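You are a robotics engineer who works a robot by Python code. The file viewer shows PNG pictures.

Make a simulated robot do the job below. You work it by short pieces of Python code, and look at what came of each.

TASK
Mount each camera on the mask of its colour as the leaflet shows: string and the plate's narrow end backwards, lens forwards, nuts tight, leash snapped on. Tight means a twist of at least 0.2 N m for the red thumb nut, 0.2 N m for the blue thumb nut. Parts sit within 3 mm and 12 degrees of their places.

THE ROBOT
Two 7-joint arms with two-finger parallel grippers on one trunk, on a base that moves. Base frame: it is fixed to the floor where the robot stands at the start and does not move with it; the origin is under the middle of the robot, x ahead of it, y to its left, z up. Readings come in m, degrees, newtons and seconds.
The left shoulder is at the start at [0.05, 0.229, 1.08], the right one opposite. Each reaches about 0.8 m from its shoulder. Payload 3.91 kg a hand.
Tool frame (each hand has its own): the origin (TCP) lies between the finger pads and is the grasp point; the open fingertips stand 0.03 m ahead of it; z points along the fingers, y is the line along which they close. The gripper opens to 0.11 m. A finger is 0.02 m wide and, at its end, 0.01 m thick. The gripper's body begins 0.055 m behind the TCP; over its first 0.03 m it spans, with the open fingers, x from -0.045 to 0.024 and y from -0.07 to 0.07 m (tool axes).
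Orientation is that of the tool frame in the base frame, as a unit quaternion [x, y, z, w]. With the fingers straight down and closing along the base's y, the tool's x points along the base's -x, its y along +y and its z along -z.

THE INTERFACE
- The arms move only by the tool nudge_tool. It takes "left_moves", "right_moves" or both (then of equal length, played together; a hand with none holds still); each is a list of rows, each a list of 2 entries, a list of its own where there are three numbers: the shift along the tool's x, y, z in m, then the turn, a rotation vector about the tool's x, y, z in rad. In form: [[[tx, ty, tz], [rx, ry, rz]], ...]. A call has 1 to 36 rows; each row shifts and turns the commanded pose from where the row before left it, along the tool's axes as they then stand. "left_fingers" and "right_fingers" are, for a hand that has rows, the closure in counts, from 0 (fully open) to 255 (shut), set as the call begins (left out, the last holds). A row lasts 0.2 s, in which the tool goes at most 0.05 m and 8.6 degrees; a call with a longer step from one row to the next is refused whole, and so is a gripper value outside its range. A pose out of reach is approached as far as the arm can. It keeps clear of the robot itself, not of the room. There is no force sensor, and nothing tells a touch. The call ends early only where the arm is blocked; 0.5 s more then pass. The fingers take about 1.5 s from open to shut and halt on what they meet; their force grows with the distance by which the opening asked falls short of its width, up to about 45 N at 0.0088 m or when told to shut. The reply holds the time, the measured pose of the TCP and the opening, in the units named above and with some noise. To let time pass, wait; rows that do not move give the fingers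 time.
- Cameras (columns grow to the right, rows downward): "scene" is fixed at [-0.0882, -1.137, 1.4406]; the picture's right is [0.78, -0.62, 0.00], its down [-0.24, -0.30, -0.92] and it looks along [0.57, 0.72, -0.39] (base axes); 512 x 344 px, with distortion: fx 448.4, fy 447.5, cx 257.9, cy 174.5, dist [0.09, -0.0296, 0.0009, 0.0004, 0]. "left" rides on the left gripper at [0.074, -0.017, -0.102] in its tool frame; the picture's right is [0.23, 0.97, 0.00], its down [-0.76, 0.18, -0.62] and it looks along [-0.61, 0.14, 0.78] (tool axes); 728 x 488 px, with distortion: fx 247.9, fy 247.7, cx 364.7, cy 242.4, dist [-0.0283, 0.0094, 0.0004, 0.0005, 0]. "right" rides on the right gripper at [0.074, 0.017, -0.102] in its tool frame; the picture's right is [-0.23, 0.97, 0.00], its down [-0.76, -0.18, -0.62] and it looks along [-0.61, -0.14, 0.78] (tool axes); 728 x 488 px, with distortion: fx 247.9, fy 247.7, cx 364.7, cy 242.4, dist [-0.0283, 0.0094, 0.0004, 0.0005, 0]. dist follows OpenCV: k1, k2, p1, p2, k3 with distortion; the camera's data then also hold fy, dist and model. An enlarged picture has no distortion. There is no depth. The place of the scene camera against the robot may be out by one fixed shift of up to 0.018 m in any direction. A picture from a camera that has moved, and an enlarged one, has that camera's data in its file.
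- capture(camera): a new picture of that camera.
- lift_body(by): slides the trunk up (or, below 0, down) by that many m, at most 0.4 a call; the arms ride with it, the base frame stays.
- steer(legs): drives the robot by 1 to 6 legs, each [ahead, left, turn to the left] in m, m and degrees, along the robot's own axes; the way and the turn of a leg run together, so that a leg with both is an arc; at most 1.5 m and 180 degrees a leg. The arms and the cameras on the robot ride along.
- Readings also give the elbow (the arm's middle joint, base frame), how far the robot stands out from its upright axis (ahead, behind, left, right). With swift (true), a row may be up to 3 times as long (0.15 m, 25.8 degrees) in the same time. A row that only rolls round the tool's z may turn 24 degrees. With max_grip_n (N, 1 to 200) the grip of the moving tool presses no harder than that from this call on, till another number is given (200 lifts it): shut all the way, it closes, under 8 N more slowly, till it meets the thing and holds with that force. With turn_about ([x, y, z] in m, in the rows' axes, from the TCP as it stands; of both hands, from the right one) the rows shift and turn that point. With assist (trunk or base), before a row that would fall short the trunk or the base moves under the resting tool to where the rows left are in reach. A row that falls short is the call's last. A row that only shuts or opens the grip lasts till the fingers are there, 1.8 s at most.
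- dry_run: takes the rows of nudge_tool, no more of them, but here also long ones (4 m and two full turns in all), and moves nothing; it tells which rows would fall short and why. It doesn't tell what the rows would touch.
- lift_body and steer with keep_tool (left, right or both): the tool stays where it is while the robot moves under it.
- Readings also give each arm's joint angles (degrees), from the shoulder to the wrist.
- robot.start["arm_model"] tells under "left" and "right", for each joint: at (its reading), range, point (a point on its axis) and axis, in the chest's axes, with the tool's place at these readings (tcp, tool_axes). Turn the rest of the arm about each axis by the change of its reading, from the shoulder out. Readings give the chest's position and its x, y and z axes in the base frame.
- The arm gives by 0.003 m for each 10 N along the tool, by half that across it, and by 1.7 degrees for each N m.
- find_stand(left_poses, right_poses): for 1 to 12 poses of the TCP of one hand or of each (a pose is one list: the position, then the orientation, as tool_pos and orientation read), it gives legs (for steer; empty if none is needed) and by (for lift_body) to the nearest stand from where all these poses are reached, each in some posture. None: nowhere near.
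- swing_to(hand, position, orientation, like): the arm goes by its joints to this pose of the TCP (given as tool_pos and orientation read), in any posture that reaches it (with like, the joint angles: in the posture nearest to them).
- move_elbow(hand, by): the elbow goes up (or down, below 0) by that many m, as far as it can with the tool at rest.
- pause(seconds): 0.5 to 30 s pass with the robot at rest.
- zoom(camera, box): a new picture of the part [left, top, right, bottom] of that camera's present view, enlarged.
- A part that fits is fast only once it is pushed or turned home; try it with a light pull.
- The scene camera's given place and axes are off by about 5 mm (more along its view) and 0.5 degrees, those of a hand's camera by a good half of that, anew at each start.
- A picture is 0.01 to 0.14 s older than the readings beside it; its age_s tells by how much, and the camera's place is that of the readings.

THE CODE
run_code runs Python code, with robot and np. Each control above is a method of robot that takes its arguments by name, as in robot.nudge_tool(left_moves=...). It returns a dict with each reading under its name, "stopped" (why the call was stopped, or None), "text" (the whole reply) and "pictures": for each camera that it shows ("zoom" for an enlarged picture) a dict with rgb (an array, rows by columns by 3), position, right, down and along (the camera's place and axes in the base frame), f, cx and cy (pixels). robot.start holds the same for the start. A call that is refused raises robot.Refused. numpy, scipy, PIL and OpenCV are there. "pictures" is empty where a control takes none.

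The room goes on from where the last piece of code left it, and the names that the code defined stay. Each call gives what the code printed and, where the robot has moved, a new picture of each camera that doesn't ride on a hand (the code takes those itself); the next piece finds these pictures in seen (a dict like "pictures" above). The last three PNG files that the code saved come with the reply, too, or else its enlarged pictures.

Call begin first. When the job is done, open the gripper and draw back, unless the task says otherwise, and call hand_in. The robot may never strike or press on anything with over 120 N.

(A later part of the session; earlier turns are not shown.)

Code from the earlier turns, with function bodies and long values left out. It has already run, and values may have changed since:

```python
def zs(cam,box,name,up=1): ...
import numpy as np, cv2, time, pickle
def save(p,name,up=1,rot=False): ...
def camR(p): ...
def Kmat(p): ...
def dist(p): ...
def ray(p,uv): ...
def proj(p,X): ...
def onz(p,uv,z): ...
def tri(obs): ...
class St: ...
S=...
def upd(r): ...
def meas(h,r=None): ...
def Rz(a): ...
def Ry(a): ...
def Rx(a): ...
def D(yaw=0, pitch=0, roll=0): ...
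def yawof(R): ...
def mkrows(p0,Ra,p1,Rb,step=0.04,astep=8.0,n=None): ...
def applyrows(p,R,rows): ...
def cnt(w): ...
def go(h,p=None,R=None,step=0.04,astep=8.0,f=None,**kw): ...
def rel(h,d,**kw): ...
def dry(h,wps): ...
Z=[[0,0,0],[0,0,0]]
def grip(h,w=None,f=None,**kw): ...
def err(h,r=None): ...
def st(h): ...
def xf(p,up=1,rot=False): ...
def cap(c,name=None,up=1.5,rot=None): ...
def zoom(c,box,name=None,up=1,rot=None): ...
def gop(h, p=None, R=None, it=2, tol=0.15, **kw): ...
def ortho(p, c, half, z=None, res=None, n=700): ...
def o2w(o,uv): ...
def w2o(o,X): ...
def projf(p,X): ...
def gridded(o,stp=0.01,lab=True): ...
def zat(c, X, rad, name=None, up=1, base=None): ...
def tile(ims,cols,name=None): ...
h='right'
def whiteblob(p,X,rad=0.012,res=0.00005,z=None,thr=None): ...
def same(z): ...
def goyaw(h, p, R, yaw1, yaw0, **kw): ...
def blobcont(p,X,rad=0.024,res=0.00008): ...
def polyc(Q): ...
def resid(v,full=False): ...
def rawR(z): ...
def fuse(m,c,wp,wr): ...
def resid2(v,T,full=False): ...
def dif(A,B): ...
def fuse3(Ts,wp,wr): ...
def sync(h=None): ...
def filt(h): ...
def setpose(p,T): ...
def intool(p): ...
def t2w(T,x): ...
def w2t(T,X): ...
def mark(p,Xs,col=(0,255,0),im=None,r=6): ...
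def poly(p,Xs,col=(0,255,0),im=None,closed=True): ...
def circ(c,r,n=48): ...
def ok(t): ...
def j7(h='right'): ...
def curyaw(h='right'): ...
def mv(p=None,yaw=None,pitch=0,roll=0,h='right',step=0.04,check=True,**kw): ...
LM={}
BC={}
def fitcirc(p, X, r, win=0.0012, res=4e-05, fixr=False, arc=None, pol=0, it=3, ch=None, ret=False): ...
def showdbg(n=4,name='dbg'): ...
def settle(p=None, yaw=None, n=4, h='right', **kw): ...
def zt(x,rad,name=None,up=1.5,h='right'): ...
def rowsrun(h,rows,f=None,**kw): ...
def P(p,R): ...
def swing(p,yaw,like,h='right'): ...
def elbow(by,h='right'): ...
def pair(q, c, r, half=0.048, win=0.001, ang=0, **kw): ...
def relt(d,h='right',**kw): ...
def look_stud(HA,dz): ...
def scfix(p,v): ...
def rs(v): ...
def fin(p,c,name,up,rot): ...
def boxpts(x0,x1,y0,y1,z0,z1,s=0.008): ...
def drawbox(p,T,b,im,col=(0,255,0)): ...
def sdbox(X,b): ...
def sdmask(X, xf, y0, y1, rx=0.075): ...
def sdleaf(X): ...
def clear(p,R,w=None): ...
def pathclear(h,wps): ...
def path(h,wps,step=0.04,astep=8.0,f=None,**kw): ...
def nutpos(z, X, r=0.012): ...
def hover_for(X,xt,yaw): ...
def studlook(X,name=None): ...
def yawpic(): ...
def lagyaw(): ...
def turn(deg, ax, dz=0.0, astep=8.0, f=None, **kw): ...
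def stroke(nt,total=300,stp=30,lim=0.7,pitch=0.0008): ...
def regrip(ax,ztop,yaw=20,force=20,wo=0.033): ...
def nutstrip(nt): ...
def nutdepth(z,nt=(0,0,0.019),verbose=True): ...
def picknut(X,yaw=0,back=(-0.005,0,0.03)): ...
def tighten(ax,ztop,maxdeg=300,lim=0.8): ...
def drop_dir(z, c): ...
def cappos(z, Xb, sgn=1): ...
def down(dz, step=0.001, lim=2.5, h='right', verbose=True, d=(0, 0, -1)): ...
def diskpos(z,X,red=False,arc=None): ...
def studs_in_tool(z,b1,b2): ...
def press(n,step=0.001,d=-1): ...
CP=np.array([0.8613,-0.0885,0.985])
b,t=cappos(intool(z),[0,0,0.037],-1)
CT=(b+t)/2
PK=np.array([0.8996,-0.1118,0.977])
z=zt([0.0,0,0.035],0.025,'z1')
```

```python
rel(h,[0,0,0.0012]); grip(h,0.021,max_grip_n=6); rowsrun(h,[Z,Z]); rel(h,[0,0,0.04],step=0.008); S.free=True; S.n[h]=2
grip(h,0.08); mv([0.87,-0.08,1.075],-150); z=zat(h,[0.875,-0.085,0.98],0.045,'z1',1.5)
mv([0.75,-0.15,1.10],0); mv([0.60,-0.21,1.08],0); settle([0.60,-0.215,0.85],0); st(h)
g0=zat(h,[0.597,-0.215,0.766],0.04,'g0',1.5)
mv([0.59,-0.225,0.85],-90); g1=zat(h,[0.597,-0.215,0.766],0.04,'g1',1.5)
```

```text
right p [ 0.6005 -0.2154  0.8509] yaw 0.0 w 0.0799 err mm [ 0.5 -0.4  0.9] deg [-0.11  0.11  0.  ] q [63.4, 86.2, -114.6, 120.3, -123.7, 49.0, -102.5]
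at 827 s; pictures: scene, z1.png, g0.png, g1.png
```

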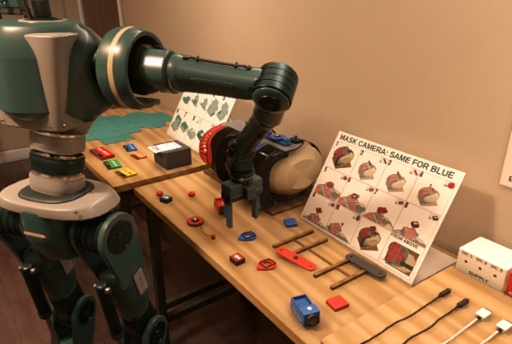

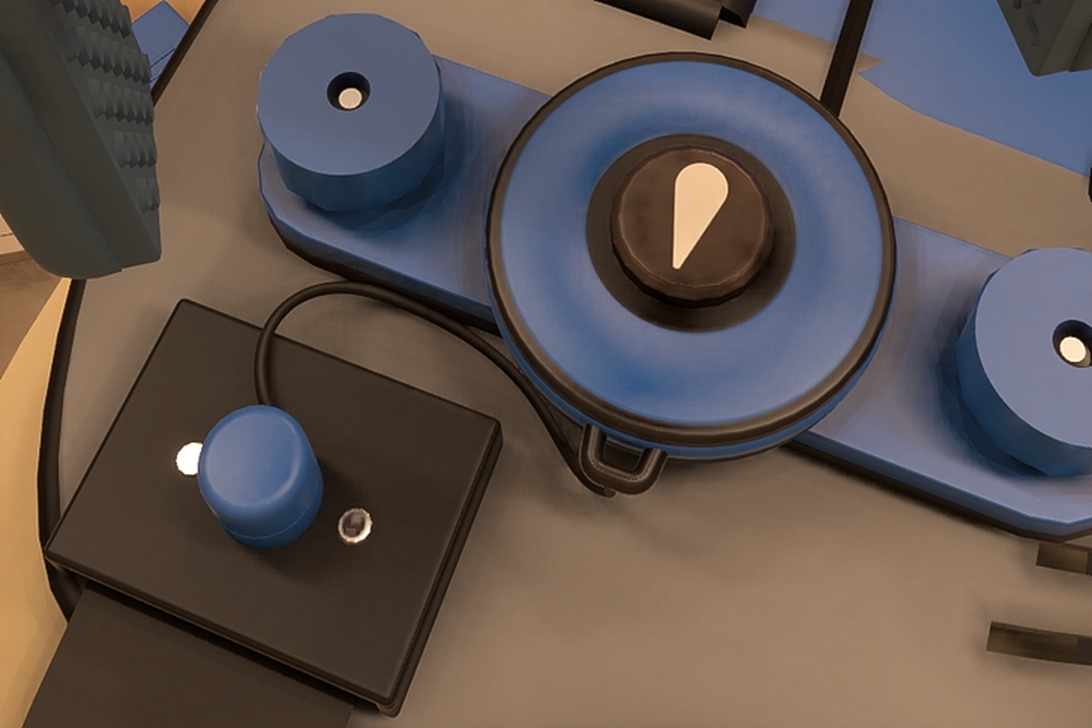

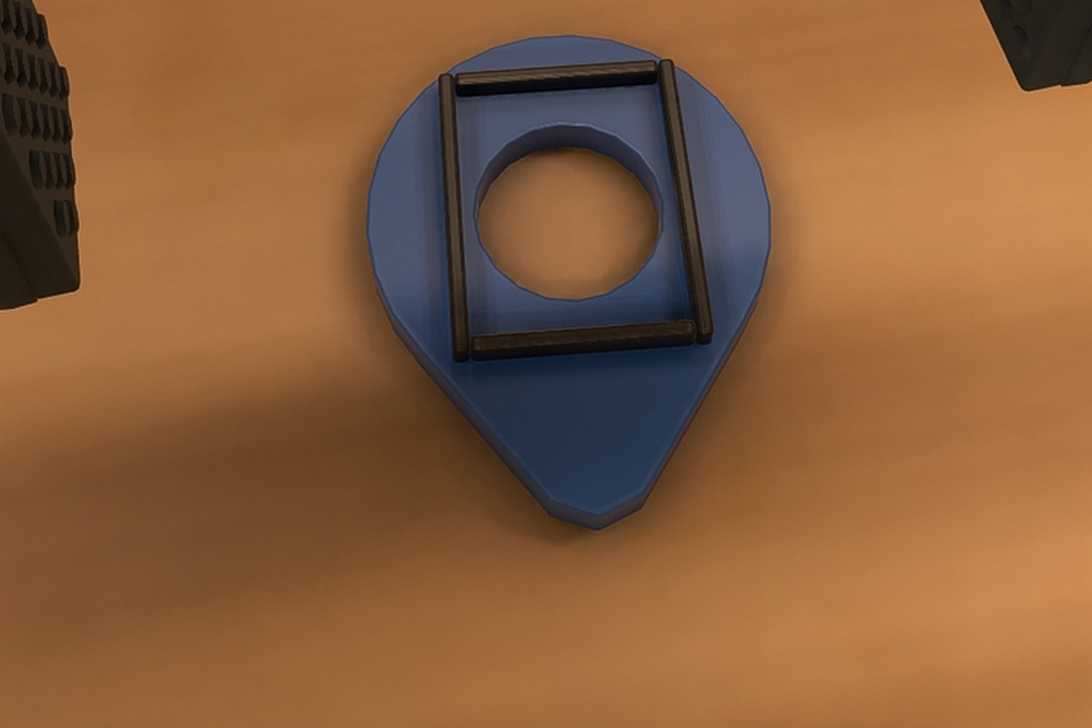

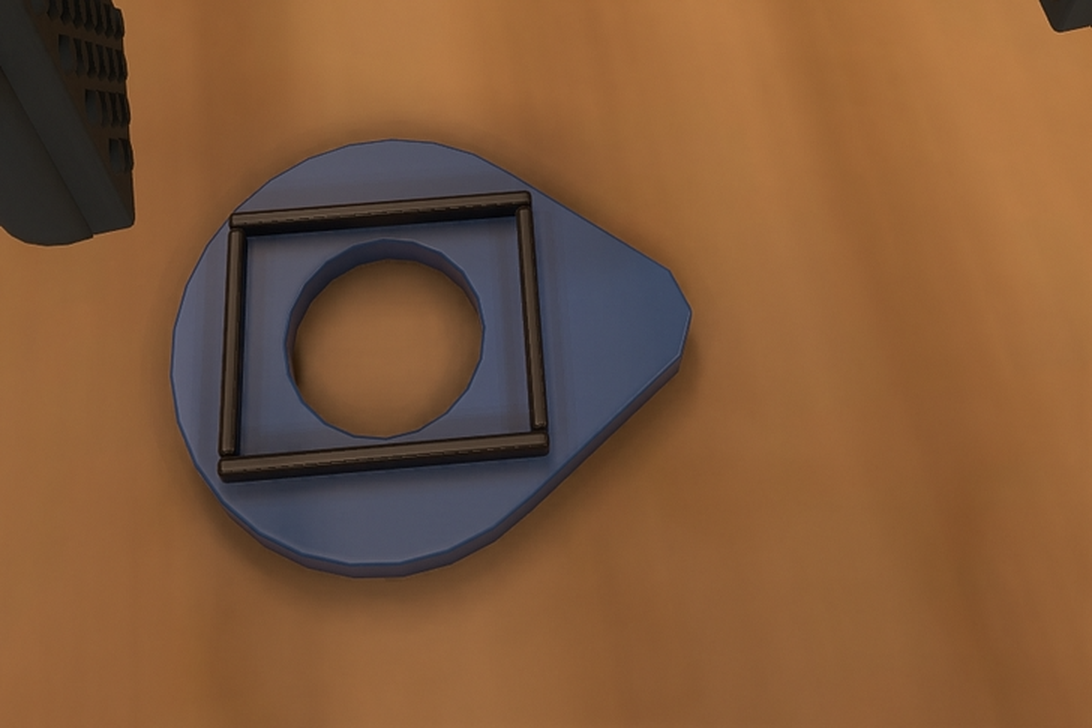

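```python
z=S.pics['z1']; DB=diskpos(z,[0.8555,-0.0712,0.9851]); print(drop_dir(z,[DB[0][0],DB[0][1],0.9893]))
tp,e=tri([(g0,(598,514)),(g1,(691,313))]); print('tip',tp,e*1000)
rc={}
for k,v in dict(fl=[(446,76),(220,464)],fr=[(667,62),(232,218)],bl=[(461,349),(548,436)],br=[(704,331),(530,196)]).items():
    rc[k],e=tri([(g0,v[0]),(g1,v[1])]); print(k,rc[k],e*1000)
for zz in (0.765,0.766):
    c=onz(g0,(569,211),zz); print([fitcirc(p,c,0.0113,win=0.0015) for p in (g0,g1)],[fitcirc(p,c,0.0245,win=0.0012,arc=(-110,110)) for p in (g0,g1)])
showdbg(4)
save(gridded(ortho(g0,[0.60,-0.215,0.7655],0.04,n=800),0.005),'o.png')
```

```text
disk [855.12 -71.61 985.1 ] by size [855.16 -71.61 985.18] q 1.00
(array([ 0.8536, -0.0715,  0.9893]), np.float64(-2.0179497581615435), np.float64(62.5625))
tip [ 0.5797 -0.2166  0.7655] [0.1443 0.1443]
fl [ 0.6331 -0.2111  0.7687] [0.0544 0.0544]
fr [ 0.629  -0.2381  0.7686] [0.0461 0.0461]
bl [ 0.5987 -0.2059  0.7697] [0.0831 0.0831]
br [ 0.5948 -0.2326  0.7697] [0.0006 0.0006]
[(array([ 0.6144, -0.222 ,  0.765 ]), np.float64(0.011206693077251606), np.float64(0.85)), (array([ 0.6141, -0.222 ,  0.765 ]), np.float64(0.01131130035246057), np.float64(0.925))] [(array([ 0.6143, -0.222 ,  0.765 ]), np.float64(0.023889691756186313), np.float64(0.8833333333333333)), (array([ 0.614 , -0.2221,  0.765 ]), np.float64(0.023732348608944732), np.float64(0.875))]
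[(array([ 0.6139, -0.2219,  0.766 ]), np.float64(0.01115624985390942), np.float64(0.8583333333333333)), (array([ 0.6141, -0.2217,  0.766 ]), np.float64(0.011251954407666069), np.float64(0.9333333333333333))] [(array([ 0.6139, -0.2219,  0.766 ]), np.float64(0.023757574812922812), np.float64(0.875)), (array([ 0.614 , -0.2217,  0.766 ]), np.float64(0.023599788548866033), np.float64(0.875))]
at 827 s; pictures: dbg.png, o.png
```

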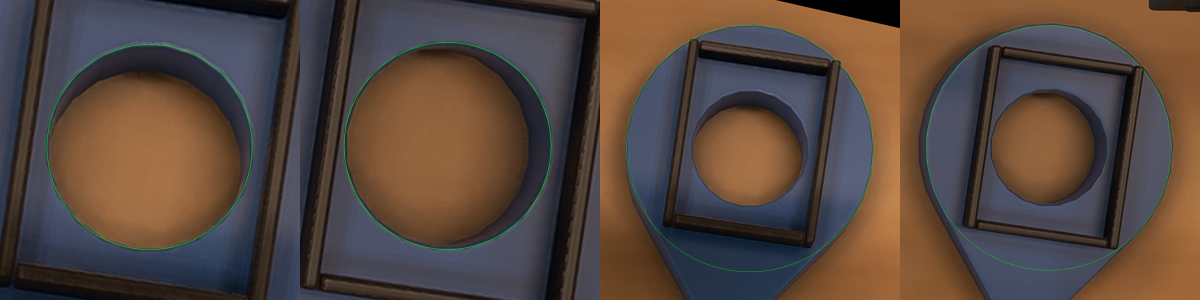

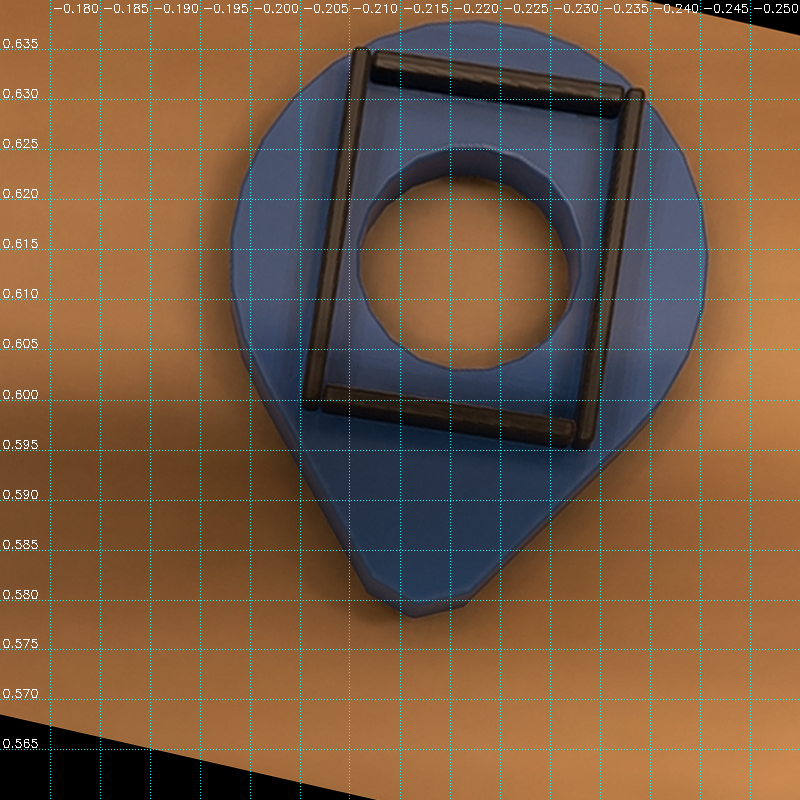

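```python
PC=np.array([0.6141,-0.2219,0.7657])
grip(h,0.058); settle([PC[0],PC[1],0.825],-41.7); z=zat(h,PC,0.04); a=fitcirc(z,PC,0.0112,win=0.0012); print(a); PC[:2]=(PC[:2]+a[0][:2])/2
mv([PC[0],PC[1],0.796],-41.7,step=0.015); lag=down(0.009,lim=1.3); rel(h,[0,0,lag/1000+0.0006])
print(grip(h,0.0,max_grip_n=15)); print(grip(h,0.0,max_grip_n=35)); rowsrun(h,[Z]); st(h)
rel(h,[0,0,0.04],step=0.01); S.free=True
z=zt([0,0,0.025],0.035,'z1'); q=intool(z); a=fitcirc(q,[0,0,0.025],0.0112,win=0.0012); print(a); PT=a[0]
save(gridded(ortho(q,[0,0,0.025],0.04,n=800),0.005),'o.png')
```

```text
(array([ 0.6139, -0.2216,  0.7657]), np.float64(0.011266184107332027), np.float64(0.9))
z:lag 794.9:-0.5 793.9:-1.0 792.9:-0.1* 791.9:0.5 790.9:0.2 789.9:0.8 788.9:1.7* | err [ 0.9 -1.1  1.7] [ 0.02 -0.22 -0.34]
0.0472
0.0465
right p [ 0.6127 -0.2223  0.7907] yaw -42.1 w 0.0465 err mm [-1.29 -0.53 -0.5 ] deg [ 0.02 -0.22 -0.34] q [55.8, 77.9, -114.3, 108.2, -125.8, 40.3, -59.0]
(array([0.0009, 0.0001, 0.025 ]), np.float64(0.01105487277275988), np.float64(0.8833333333333333))
at 841 s; pictures: scene, z1.png, o.png
```

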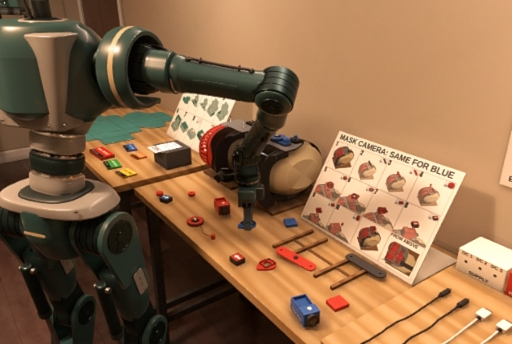

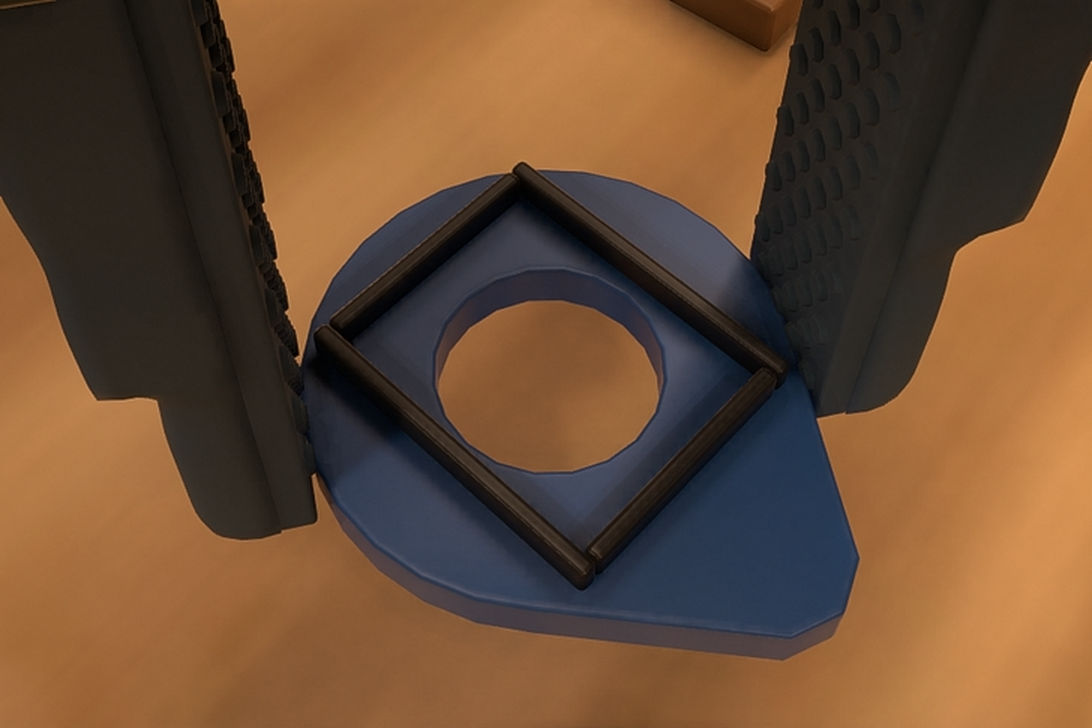

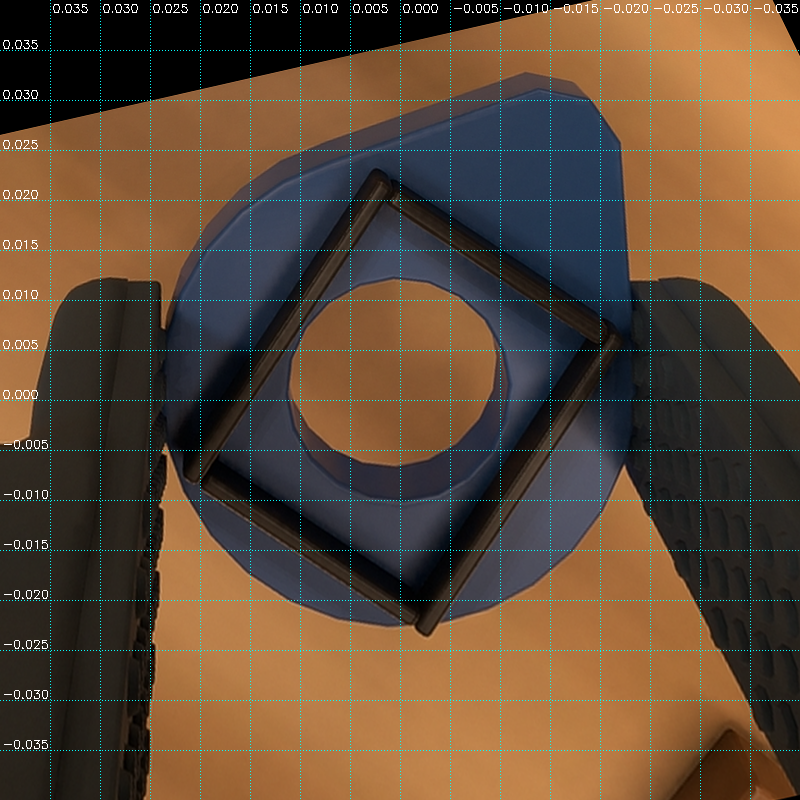

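```python
mv([0.61,-0.22,1.08],-41.7); mv([0.84,-0.07,1.08],-215.8)
BC0=np.array([0.8554,-0.0712,0.9851]); PT=np.array([0.0009,0.0001,0.025])
T0=hover_for(BC0,[PT[0],PT[1],0.0307],-215.8)
settle(T0+[0,0,0.009],-215.8,step=0.02); st(h)
z=zt([0.0,0,0.03],0.055,'z1'); M,an=studs_in_tool(z,LM['b1'],LM['b2']); print(M,an); showdbg(2)
a=fitcirc(intool(z),PT,0.0111,win=0.0006); print(a)
```

```text
right p [ 0.8538 -0.0701  1.0248] yaw 144.1 w 0.0465 err mm [-0.93  0.49  0.  ] deg [-0.04 -0.11 -0.09] q [79.7, 54.4, -84.3, 74.0, -95.1, 85.7, 85.4]
pair [-24.45 -40.55  34.29] [28.02 39.84 34.29] r 1.86 1.51 q 0.42 1.00
[ 0.0018 -0.0004  0.0343] -123.13278261368784
(array([0.0009, 0.0002, 0.025 ]), np.float64(0.011092692048898067), np.float64(0.9333333333333333))
at 852 s; pictures: scene, z1.png, dbg.png
```

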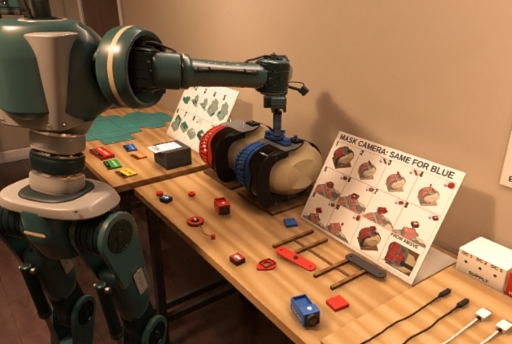

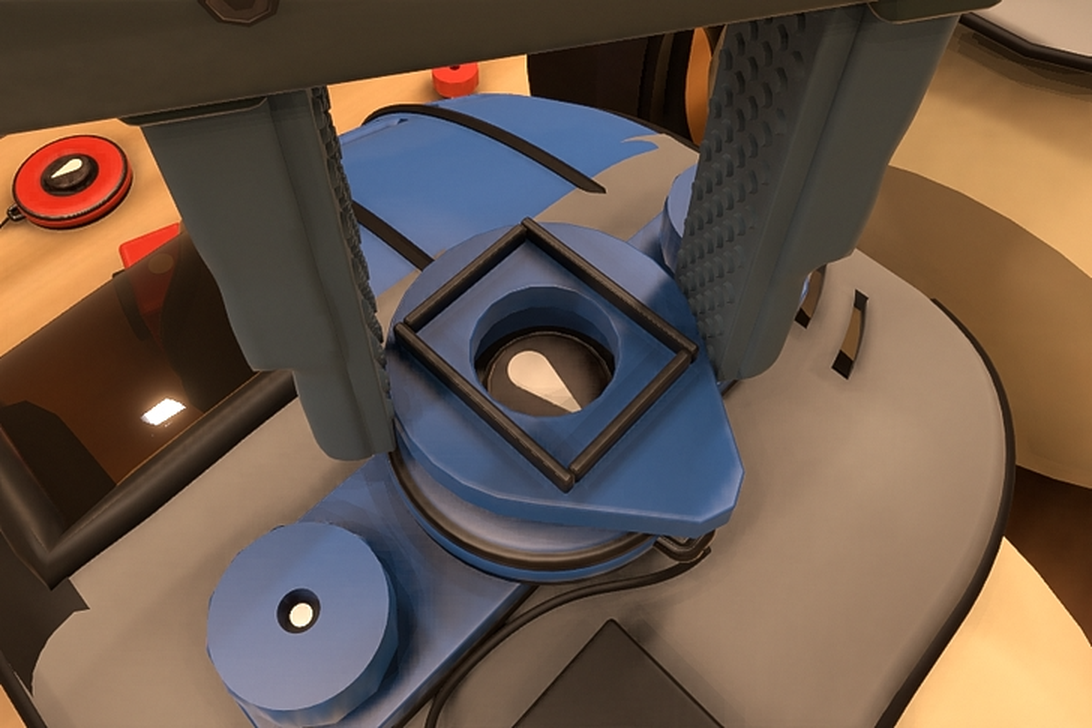

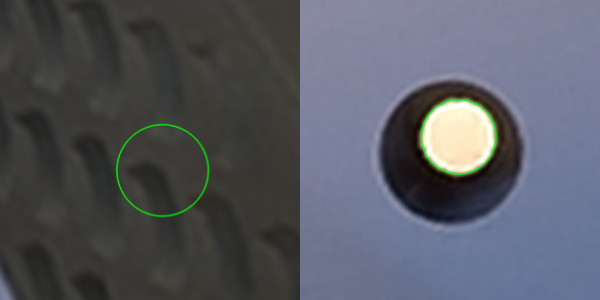

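```python
def target_in_tool(z,lm,tgt,r=0.0015):
    a=fitcirc(z,lm,r,win=0.0013,pol=-1); off=a[0]-lm
    x=w2t(z['T'],np.array(tgt)+off); print('off',(off*1000).round(2),'q %.2f'%a[2],'target in tool',(x*1000).round(2)); return x
x=target_in_tool(z,LM['b2'],BC0); S.free=False; e=x-PT
relt([e[0]*0.6,e[1]*0.6,0.003]); z=zt([0.0,0,0.03],0.055); x=target_in_tool(z,LM['b2'],BC0); e=x-PT
relt([e[0]*0.5,e[1]*0.5,0]); lag=down(0.010,lim=2.0)
z=zt([0.0,0,0.03],0.045,'z1'); x=target_in_tool(z,LM['b2'],BC0); print(fitcirc(intool(z),PT,0.0111,win=0.0006)); zat('scene',BC0,0.03,'s1',2)
```

```text
off [ 0.62 -0.05  0.  ] q 1.00 target in tool [ 1.52 -0.32 39.64]
off [0.14 0.32 0.  ] q 1.00 target in tool [ 1.   -0.09 37.89]
z:lag 1020.8:-0.2 1019.8:-0.5 1018.8:0.2* 1017.8:-1.2 1016.8:-0.5* 1015.8:0.5* 1014.8:1.7* 1013.8:2.7* | err [-0.1 -0.2  2.7] [-0.04 -0.11 -0.09]
off [ 0.08 -0.07  0.  ] q 1.00 target in tool [ 0.45  0.19 31.93]
(array([0.0009, 0.0002, 0.025 ]), np.float64(0.011086861029354696), np.float64(0.9))
at 856 s; pictures: scene, z1.png, s1.png
```

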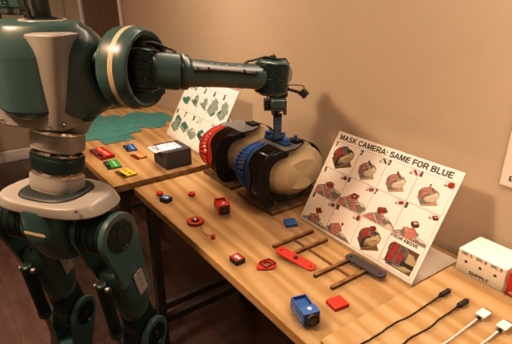

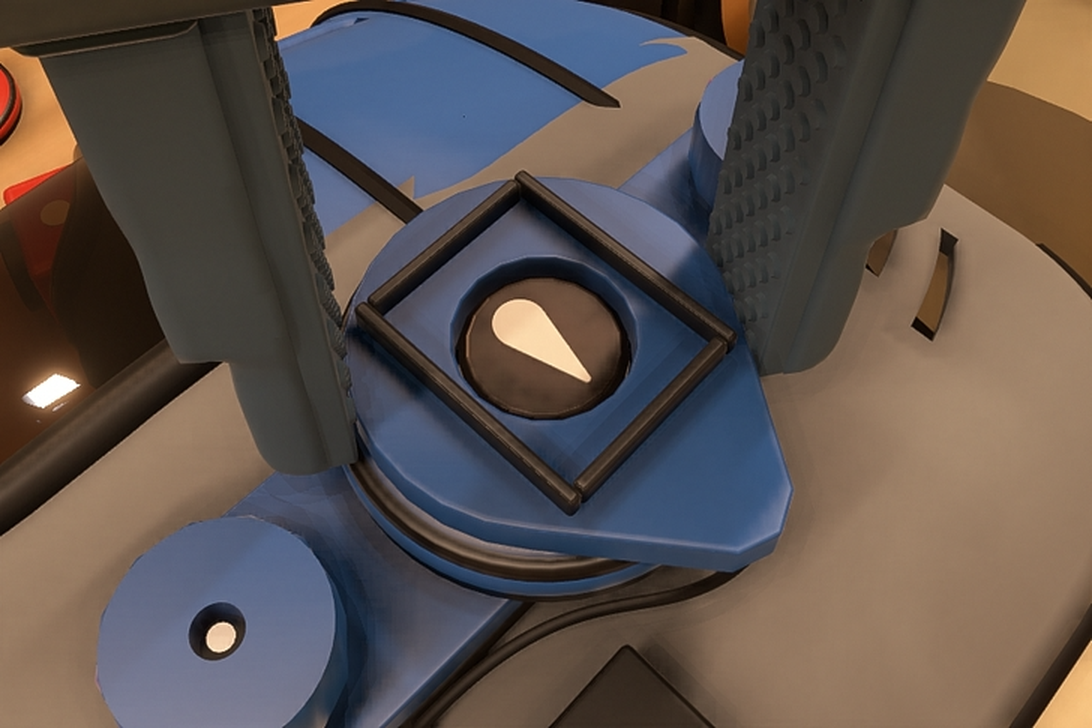

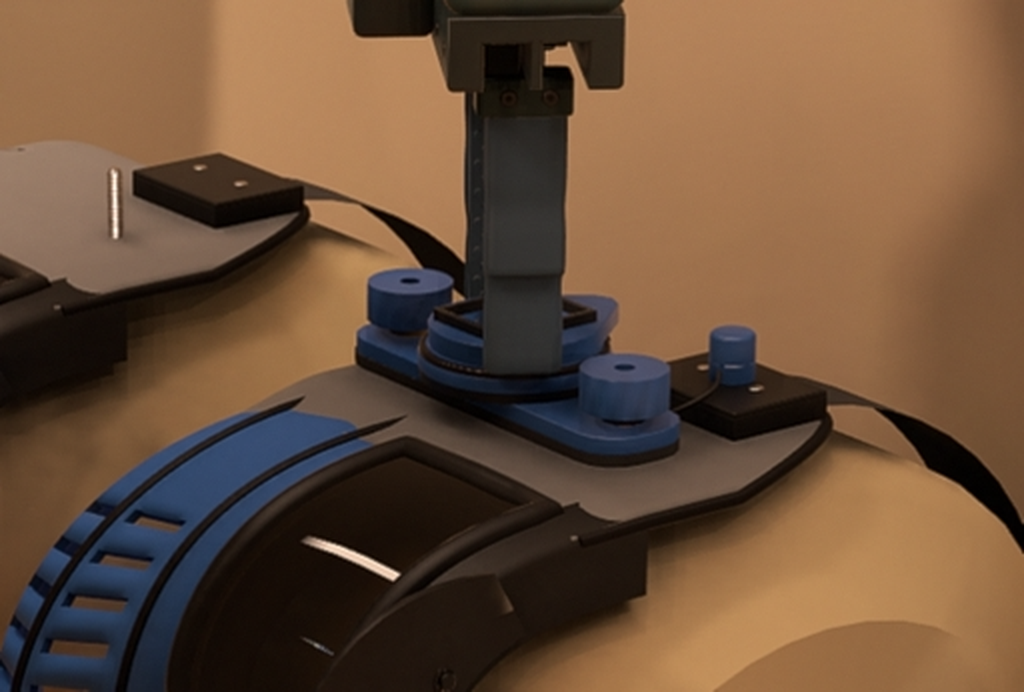

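```python
def knob_in_tool(z):
    q=intool(z); c,a,A=drop_dir(q,[PT[0],PT[1],0.0265]); print('pointer',(c*1000).round(2),'%.1f'%a,'area %.2f'%A)
knob_in_tool(z)
press(4); z=zt([0.0,0,0.03],0.045); knob_in_tool(z); print(fitcirc(intool(z),PT,0.0111,win=0.0006))
press(9,d=1); z=zt([0.0,0,0.03],0.045,'z1'); knob_in_tool(z); print(fitcirc(intool(z),PT,0.0111,win=0.0006))
```

```text
pointer [-0.07  0.97 26.5 ] -33.9 area 61.15
cmd:read(lag) 1012.8:1016.5(3.7) 1011.8:1016.5(4.7) 1010.8:1016.5(5.7) 1009.8:1016.5(6.7) [-0.2 -0.2  6.7]
pointer [-0.06  0.97 26.5 ] -33.7 area 61.18
(array([0.0009, 0.0002, 0.025 ]), np.float64(0.011097134875734447), np.float64(0.9))
cmd:read(lag) 1010.8:1016.5(5.7) 1011.8:1016.5(4.7) 1012.8:1016.5(3.7) 1013.8:1016.5(2.7) 1014.8:1016.5(1.7) 1015.8:1016.5(0.7) 1016.8:1016.5(-0.3) 1017.8:1016.5(-1.3) 1018.8:1016.5(-2.3) [-0.1 -0.2 -2.3]
pointer [-0.06  0.98 26.5 ] -33.8 area 61.19
(array([0.0009, 0.0002, 0.025 ]), np.float64(0.011100670506223117), np.float64(0.9166666666666666))
at 861 s; pictures: scene, z1.png
```

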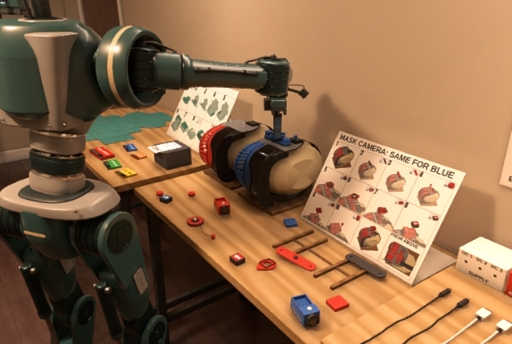

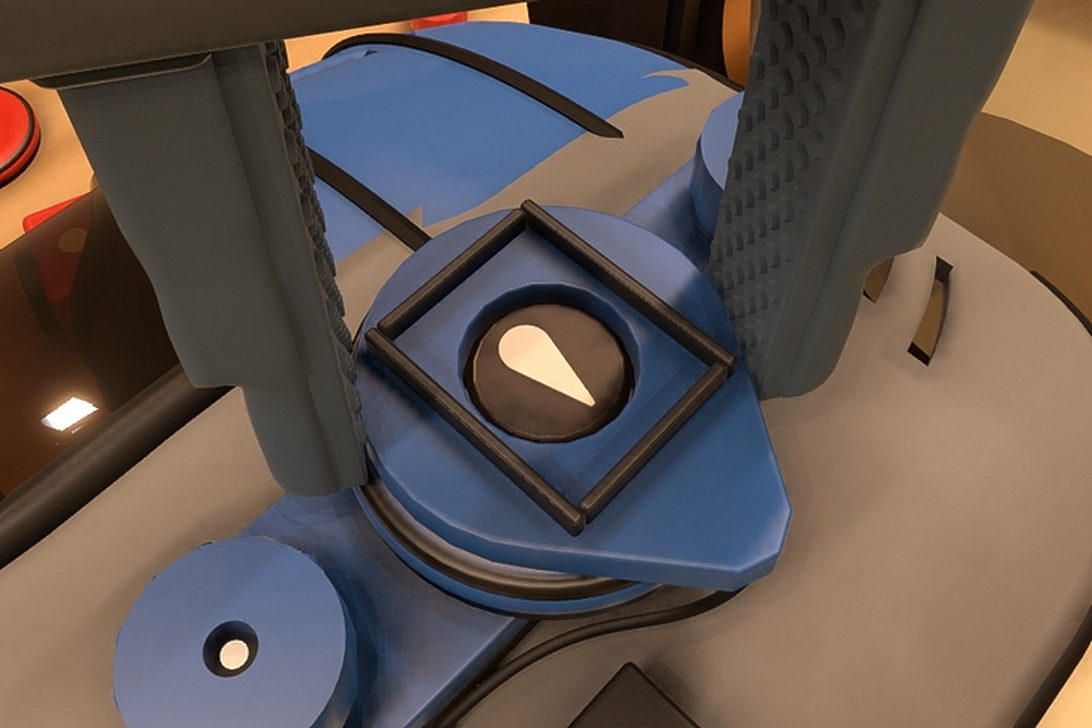

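```python
rel(h,[0,0,-0.002]); grip(h,0.052); rel(h,[0,0,0.035],step=0.01); S.free=True; S.n[h]=2
grip(h,0.075); mv([0.856,-0.071,1.06],-3.4); settle([0.856,-0.071,1.05],-3.4)
z=zat(h,[0.86,-0.071,0.991],0.035,'pl0',1.5); a=fitcirc(z,[0.8554,-0.0712,0.991],0.0112,win=0.0012); print(a)
save(gridded(ortho(z,[0.86,-0.0712,0.9945],0.035,n=800),0.005),'o.png')
mv([0.70,-0.3,1.10],-30); mv([0.52,-0.55,1.05],-108.6); settle([0.505,-0.56,0.87],-108.6); st(h)
c2=zat(h,[0.503,-0.563,0.79],0.05,'cz2',1.5)
```

```text
(array([ 0.8565, -0.0707,  0.991 ]), np.float64(0.01100153276838294), np.float64(0.85))
right p [ 0.506  -0.5603  0.8701] yaw -108.6 w 0.0748 err mm [ 1.  -0.3  0.1] deg [ 0.07 -0.09  0.05] q [91.7, 134.2, -132.6, 87.4, -89.1, 48.5, -88.2]
at 882 s; pictures: scene, pl0.png, o.png, cz2.png
```

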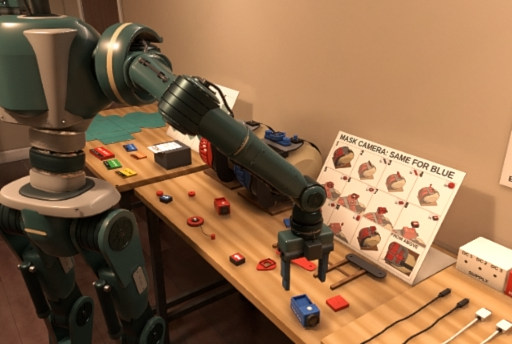

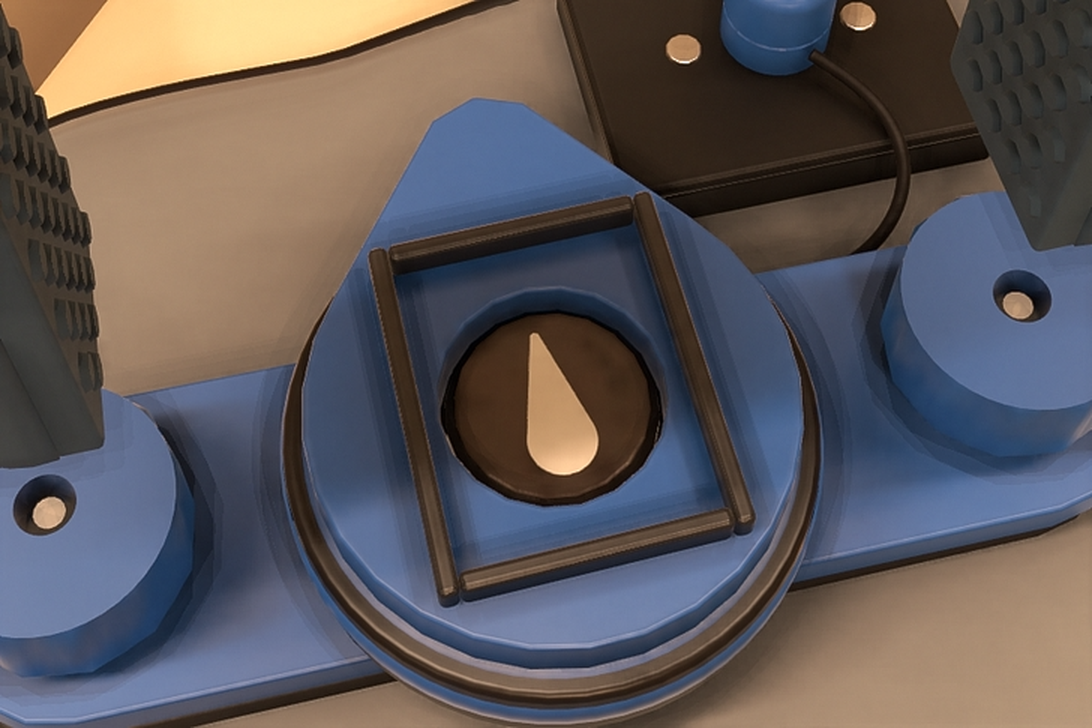

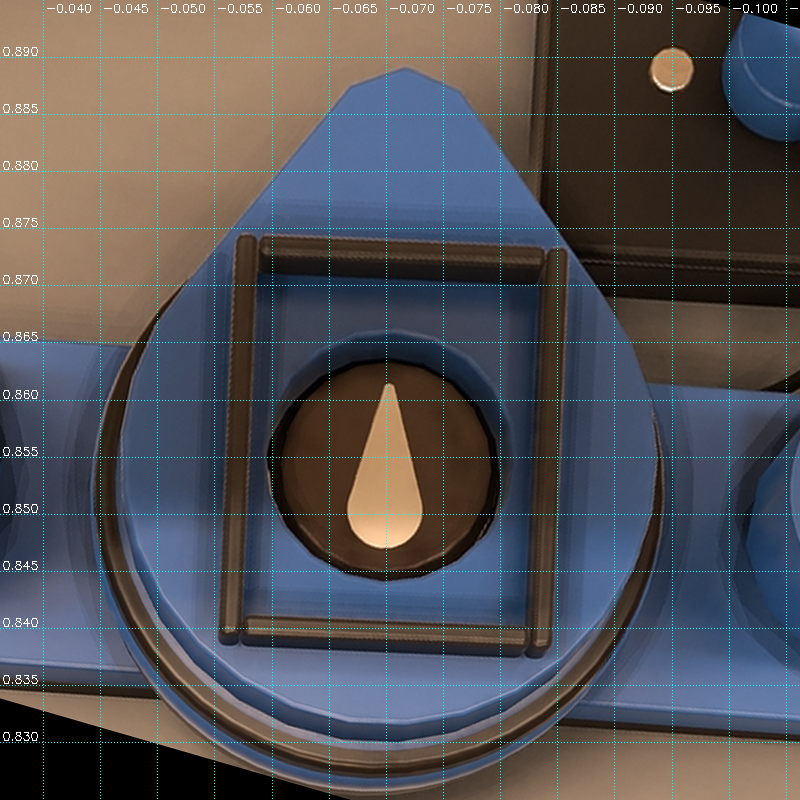

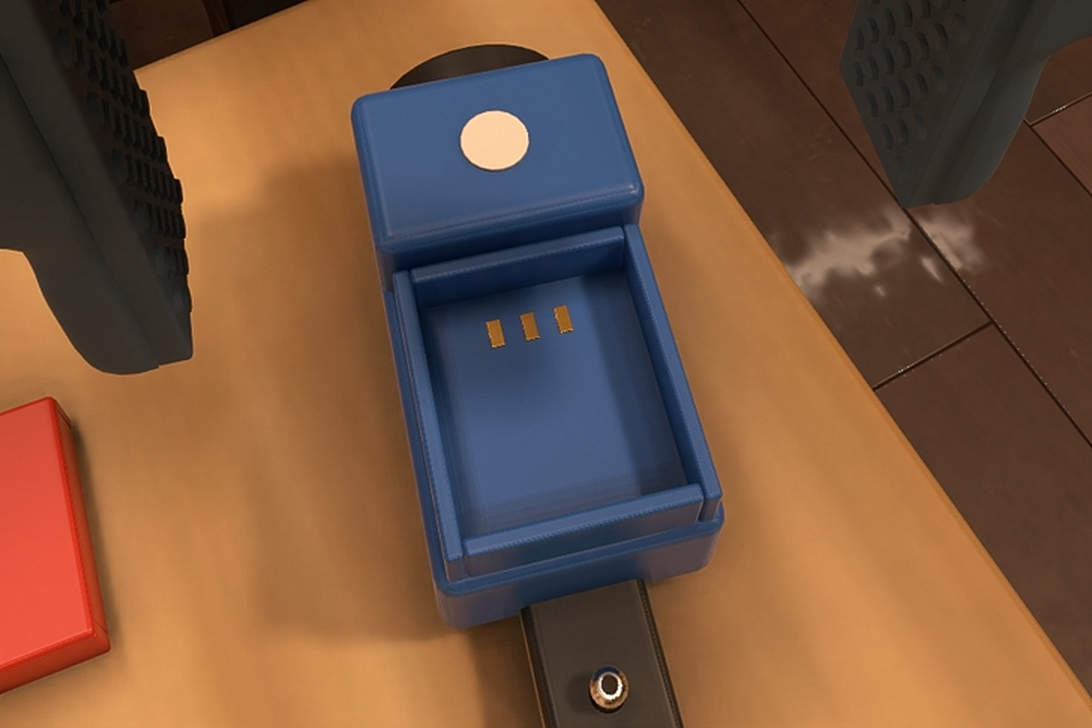

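```python
def inframe(p,o,R):
    q=dict(p); q['position']=(np.array(p['position'])-o)@R; Rc=R.T@camR(p); q['right'],q['down'],q['along']=Rc.T; return q
pl=S.pics['pl0']; q=intool(pl); M,an=studs_in_tool(pl,LM['b1'],LM['b2']); 
hole=fitcirc(q,[M[0],M[1],M[2]-0.0018],0.0111,win=0.0012); print('hole rel. studs mid',(hole[0]-M)*1000,hole[1],an)
q0,q1=S.pics['cz0'],S.pics['cz1']
for k,v in dict(dot=[(570,44),(256,256),(494.5,140)],pin=[(542,644),(820,391),(608.5,683)],c2=[(556,259),(455,324),(530,326)]).items():
    BC[k],e=tri(list(zip((q0,q1,c2),v))); print(k,BC[k],e*1000)
d=BC['dot']-BC['pin']; ya=np.degrees(np.arctan2(d[1],d[0])); print(np.linalg.norm(d[:2]),ya)
O=np.array([BC['dot'][0],BC['dot'][1],0.76]); RO=Rz(ya)
a=inframe(c2,O,RO); b=inframe(q1,O,RO)
tile([gridded(ortho(a,[-0.03,0,0.0370],(0.055,0.028),res=0.00012),0.005),gridded(ortho(b,[-0.03,0,0.0370],(0.055,0.028),res=0.00012),0.005),gridded(ortho(b,[-0.03,0,0.026],(0.055,0.028),res=0.00012),0.005)],3,'o')
```

```text
pair [ 0.13 48.41 61.26] [  0.15 -47.59  61.26] r 1.50 1.50 q 1.00 1.00
hole rel. studs mid [-0.3536 -0.0604 -1.8   ] 0.011023077209662994 90.00951828601396
dot [ 0.4934 -0.592   0.8004] [0.283  0.3132 0.5917]
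pin [ 0.5155 -0.5266  0.7763] [0.1805 0.3867 0.5617]
c2 [ 0.5007 -0.5701  0.7859] [0.2786 0.3122 0.5858]
0.06906939786544262 -108.64502598943777
at 882 s; pictures: o.png
```

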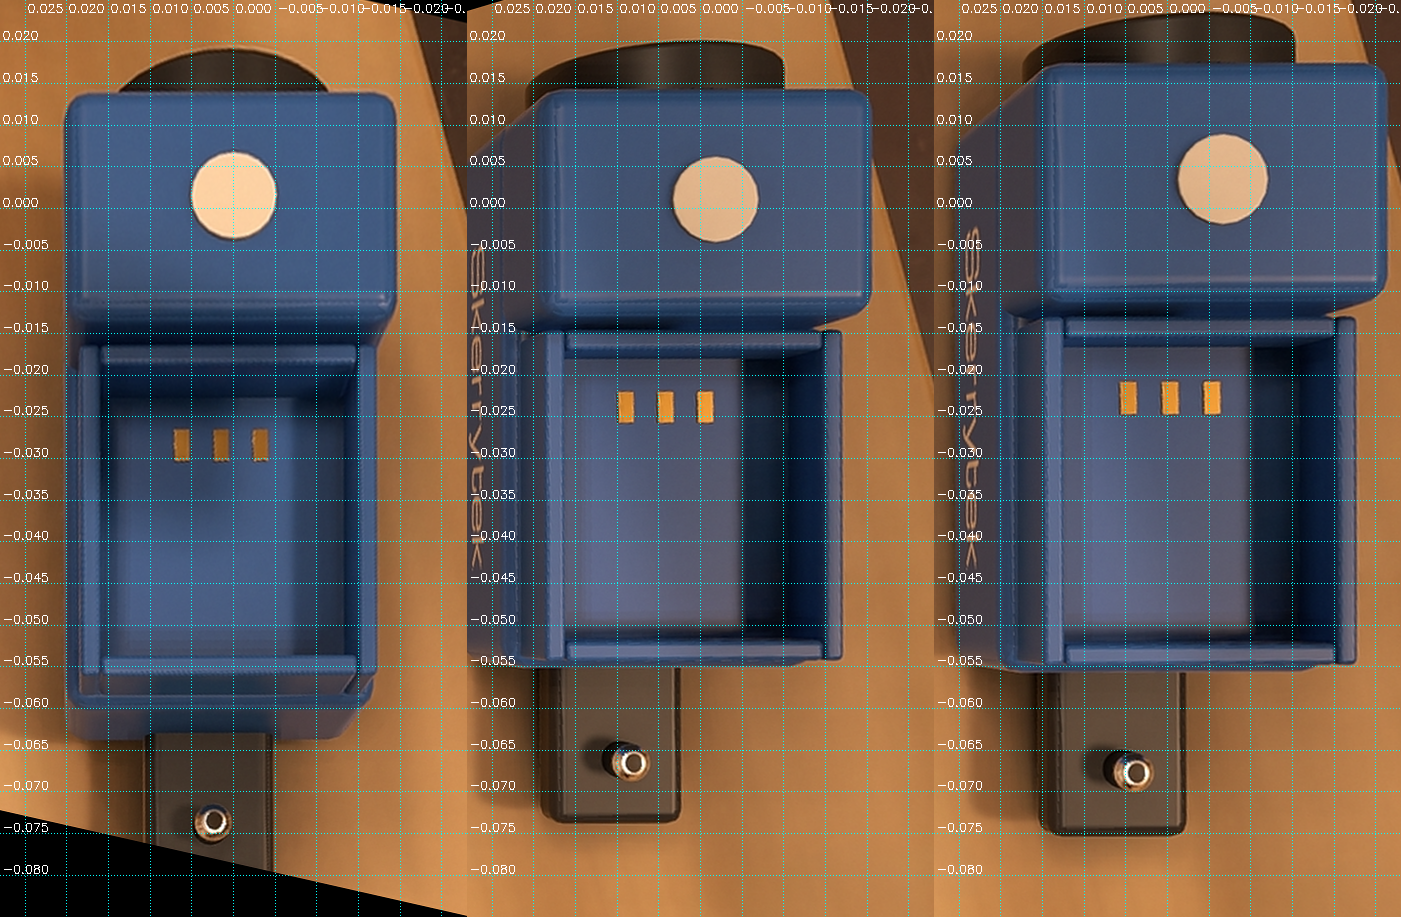

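```python
CM=dict(dot=np.array([0,0,0.0404]),pin=np.array([-0.06905,0,0.0163]),c2=np.array([-0.0231,0,0.0259]))
print({k:(BC[k]-O)@RO for k in CM})
G=O+RO@[-0.022,0,0]
grip(h,0.054); mv([G[0],G[1],0.84],ya); mv([G[0],G[1],0.81],ya,step=0.015); down(0.008,step=0.002)
print(grip(h,0.0,max_grip_n=15)); print(grip(h,0.0,max_grip_n=40)); rowsrun(h,[Z]); st(h)
rel(h,[0,0,0.03],step=0.01); S.free=True; rel(h,[0,0,0.1])
mv([0.52,-0.50,1.10],-128); st(h)
z=zt([0.01,0,0.015],0.055,'z1'); zat('scene',S.cmd[h][0]-[0,0,0.02],0.04,'s1',2)
```

```text
{'dot': array([0.    , 0.    , 0.0404]), 'pin': array([-0.0691, -0.    ,  0.0163]), 'c2': array([-0.0231, -0.0001,  0.0259])}
z:lag 808.0:0.0 806.0:-0.5 804.0:1.2* 802.0:-0.2 | err [-0.4  0.1 -0.2] [ 0.05 -0.07  0.08]
0.04
0.0395
right p [ 0.5002 -0.5712  0.8019] yaw -108.6 w 0.0395 err mm [-0.32  0.14 -0.07] deg [ 0.05 -0.07  0.08] q [103.8, 131.4, -145.8, 75.4, -87.8, 43.8, -93.8]
right p [ 0.5193 -0.4997  1.0996] yaw -127.9 w 0.0395 err mm [-0.62  0.27 -0.36] deg [ 0.04 -0.09  0.09] q [-27.5, 146.7, -95.4, 114.1, 45.5, 45.1, -153.0]
at 895 s; pictures: scene, z1.png, s1.png
```

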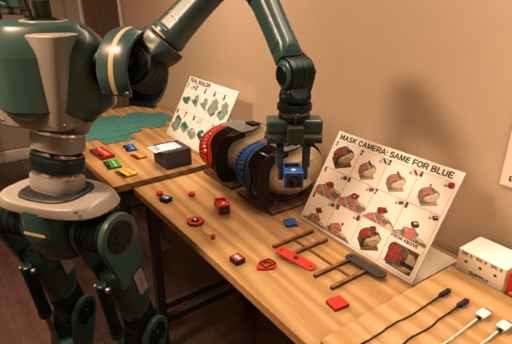

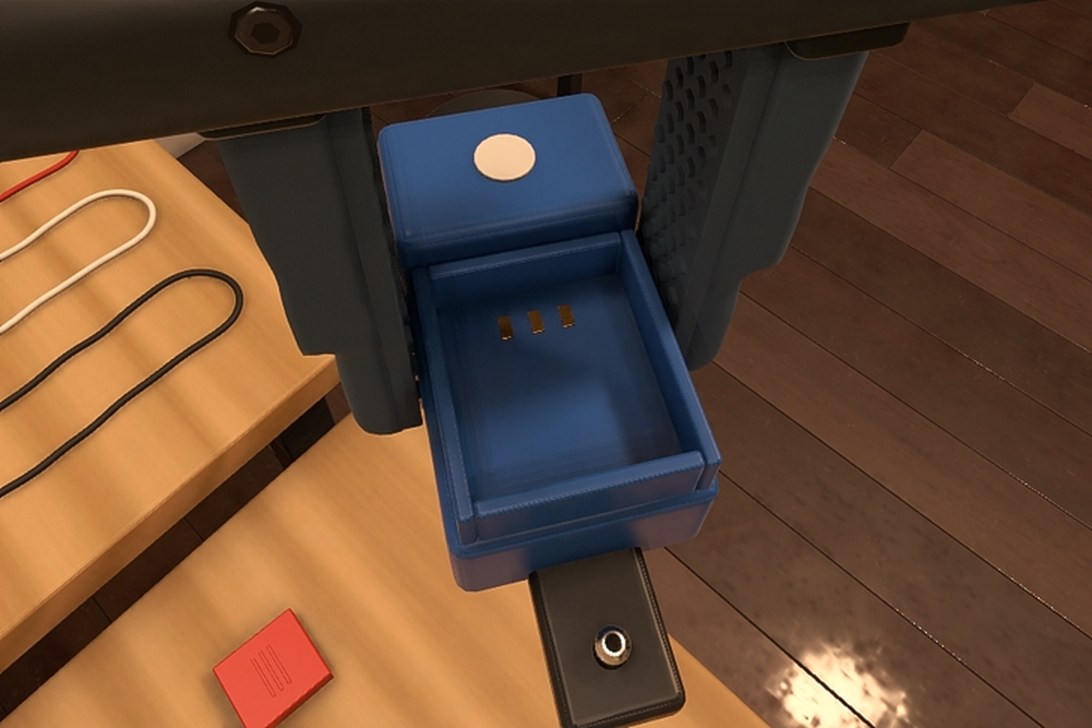

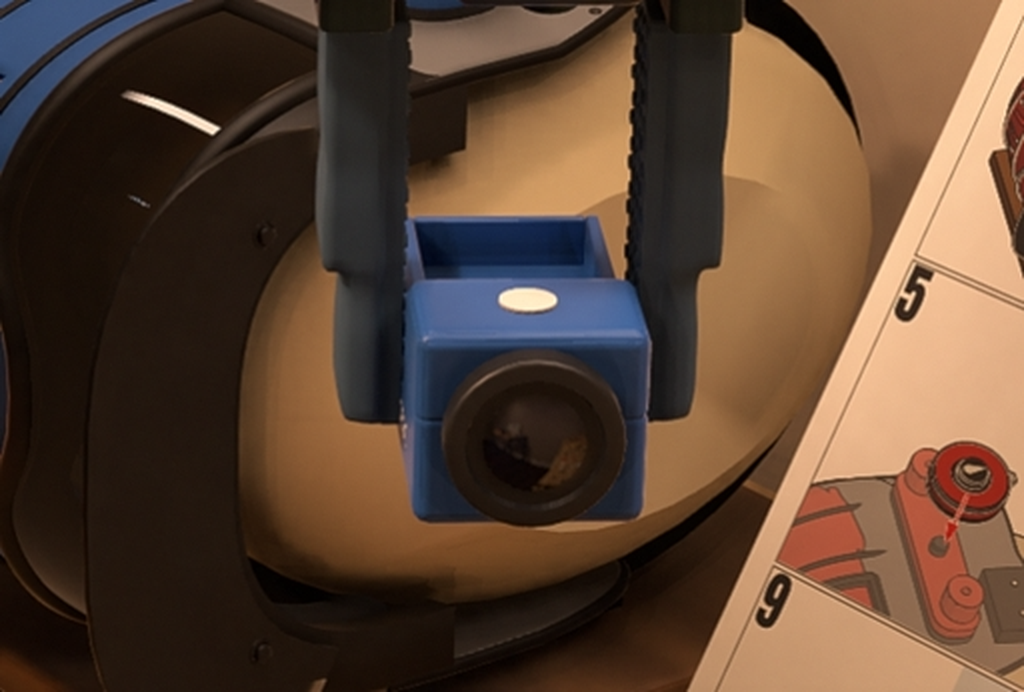

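```python
rel(h,[0,0,0.06]); st(h)
swing([0.66,-0.30,1.16],-220,[90,85,-90,110,-90,95,90])
mv([0.66,-0.30,1.16],-220,roll=-30); st(h)
zat('scene',S.cmd[h][0]+S.cmd[h][1]@[0,0,0.03],0.03,'s1',2)
```

```text
right p [ 0.5198 -0.5     1.1598] yaw -128.0 w 0.0395 err mm [-0.11 -0.03 -0.14] deg [ 0.04 -0.08 -0.05] q [-61.4, 146.8, -105.2, 112.2, 68.4, 80.0, -168.6]
Traceback (most recent call last):
  File "code100", line 3, in <module>
    swing([0.66,-0.30,1.16],-220,[90,85,-90,110,-90,95,90])
    ~~~~~^^^^^^^^^^^^^^^^^^^^^^^^^^^^^^^^^^^^^^^^^^^^^^^^^^
Refused: it found no way there; nothing moved
at 896 s; pictures: scene
```

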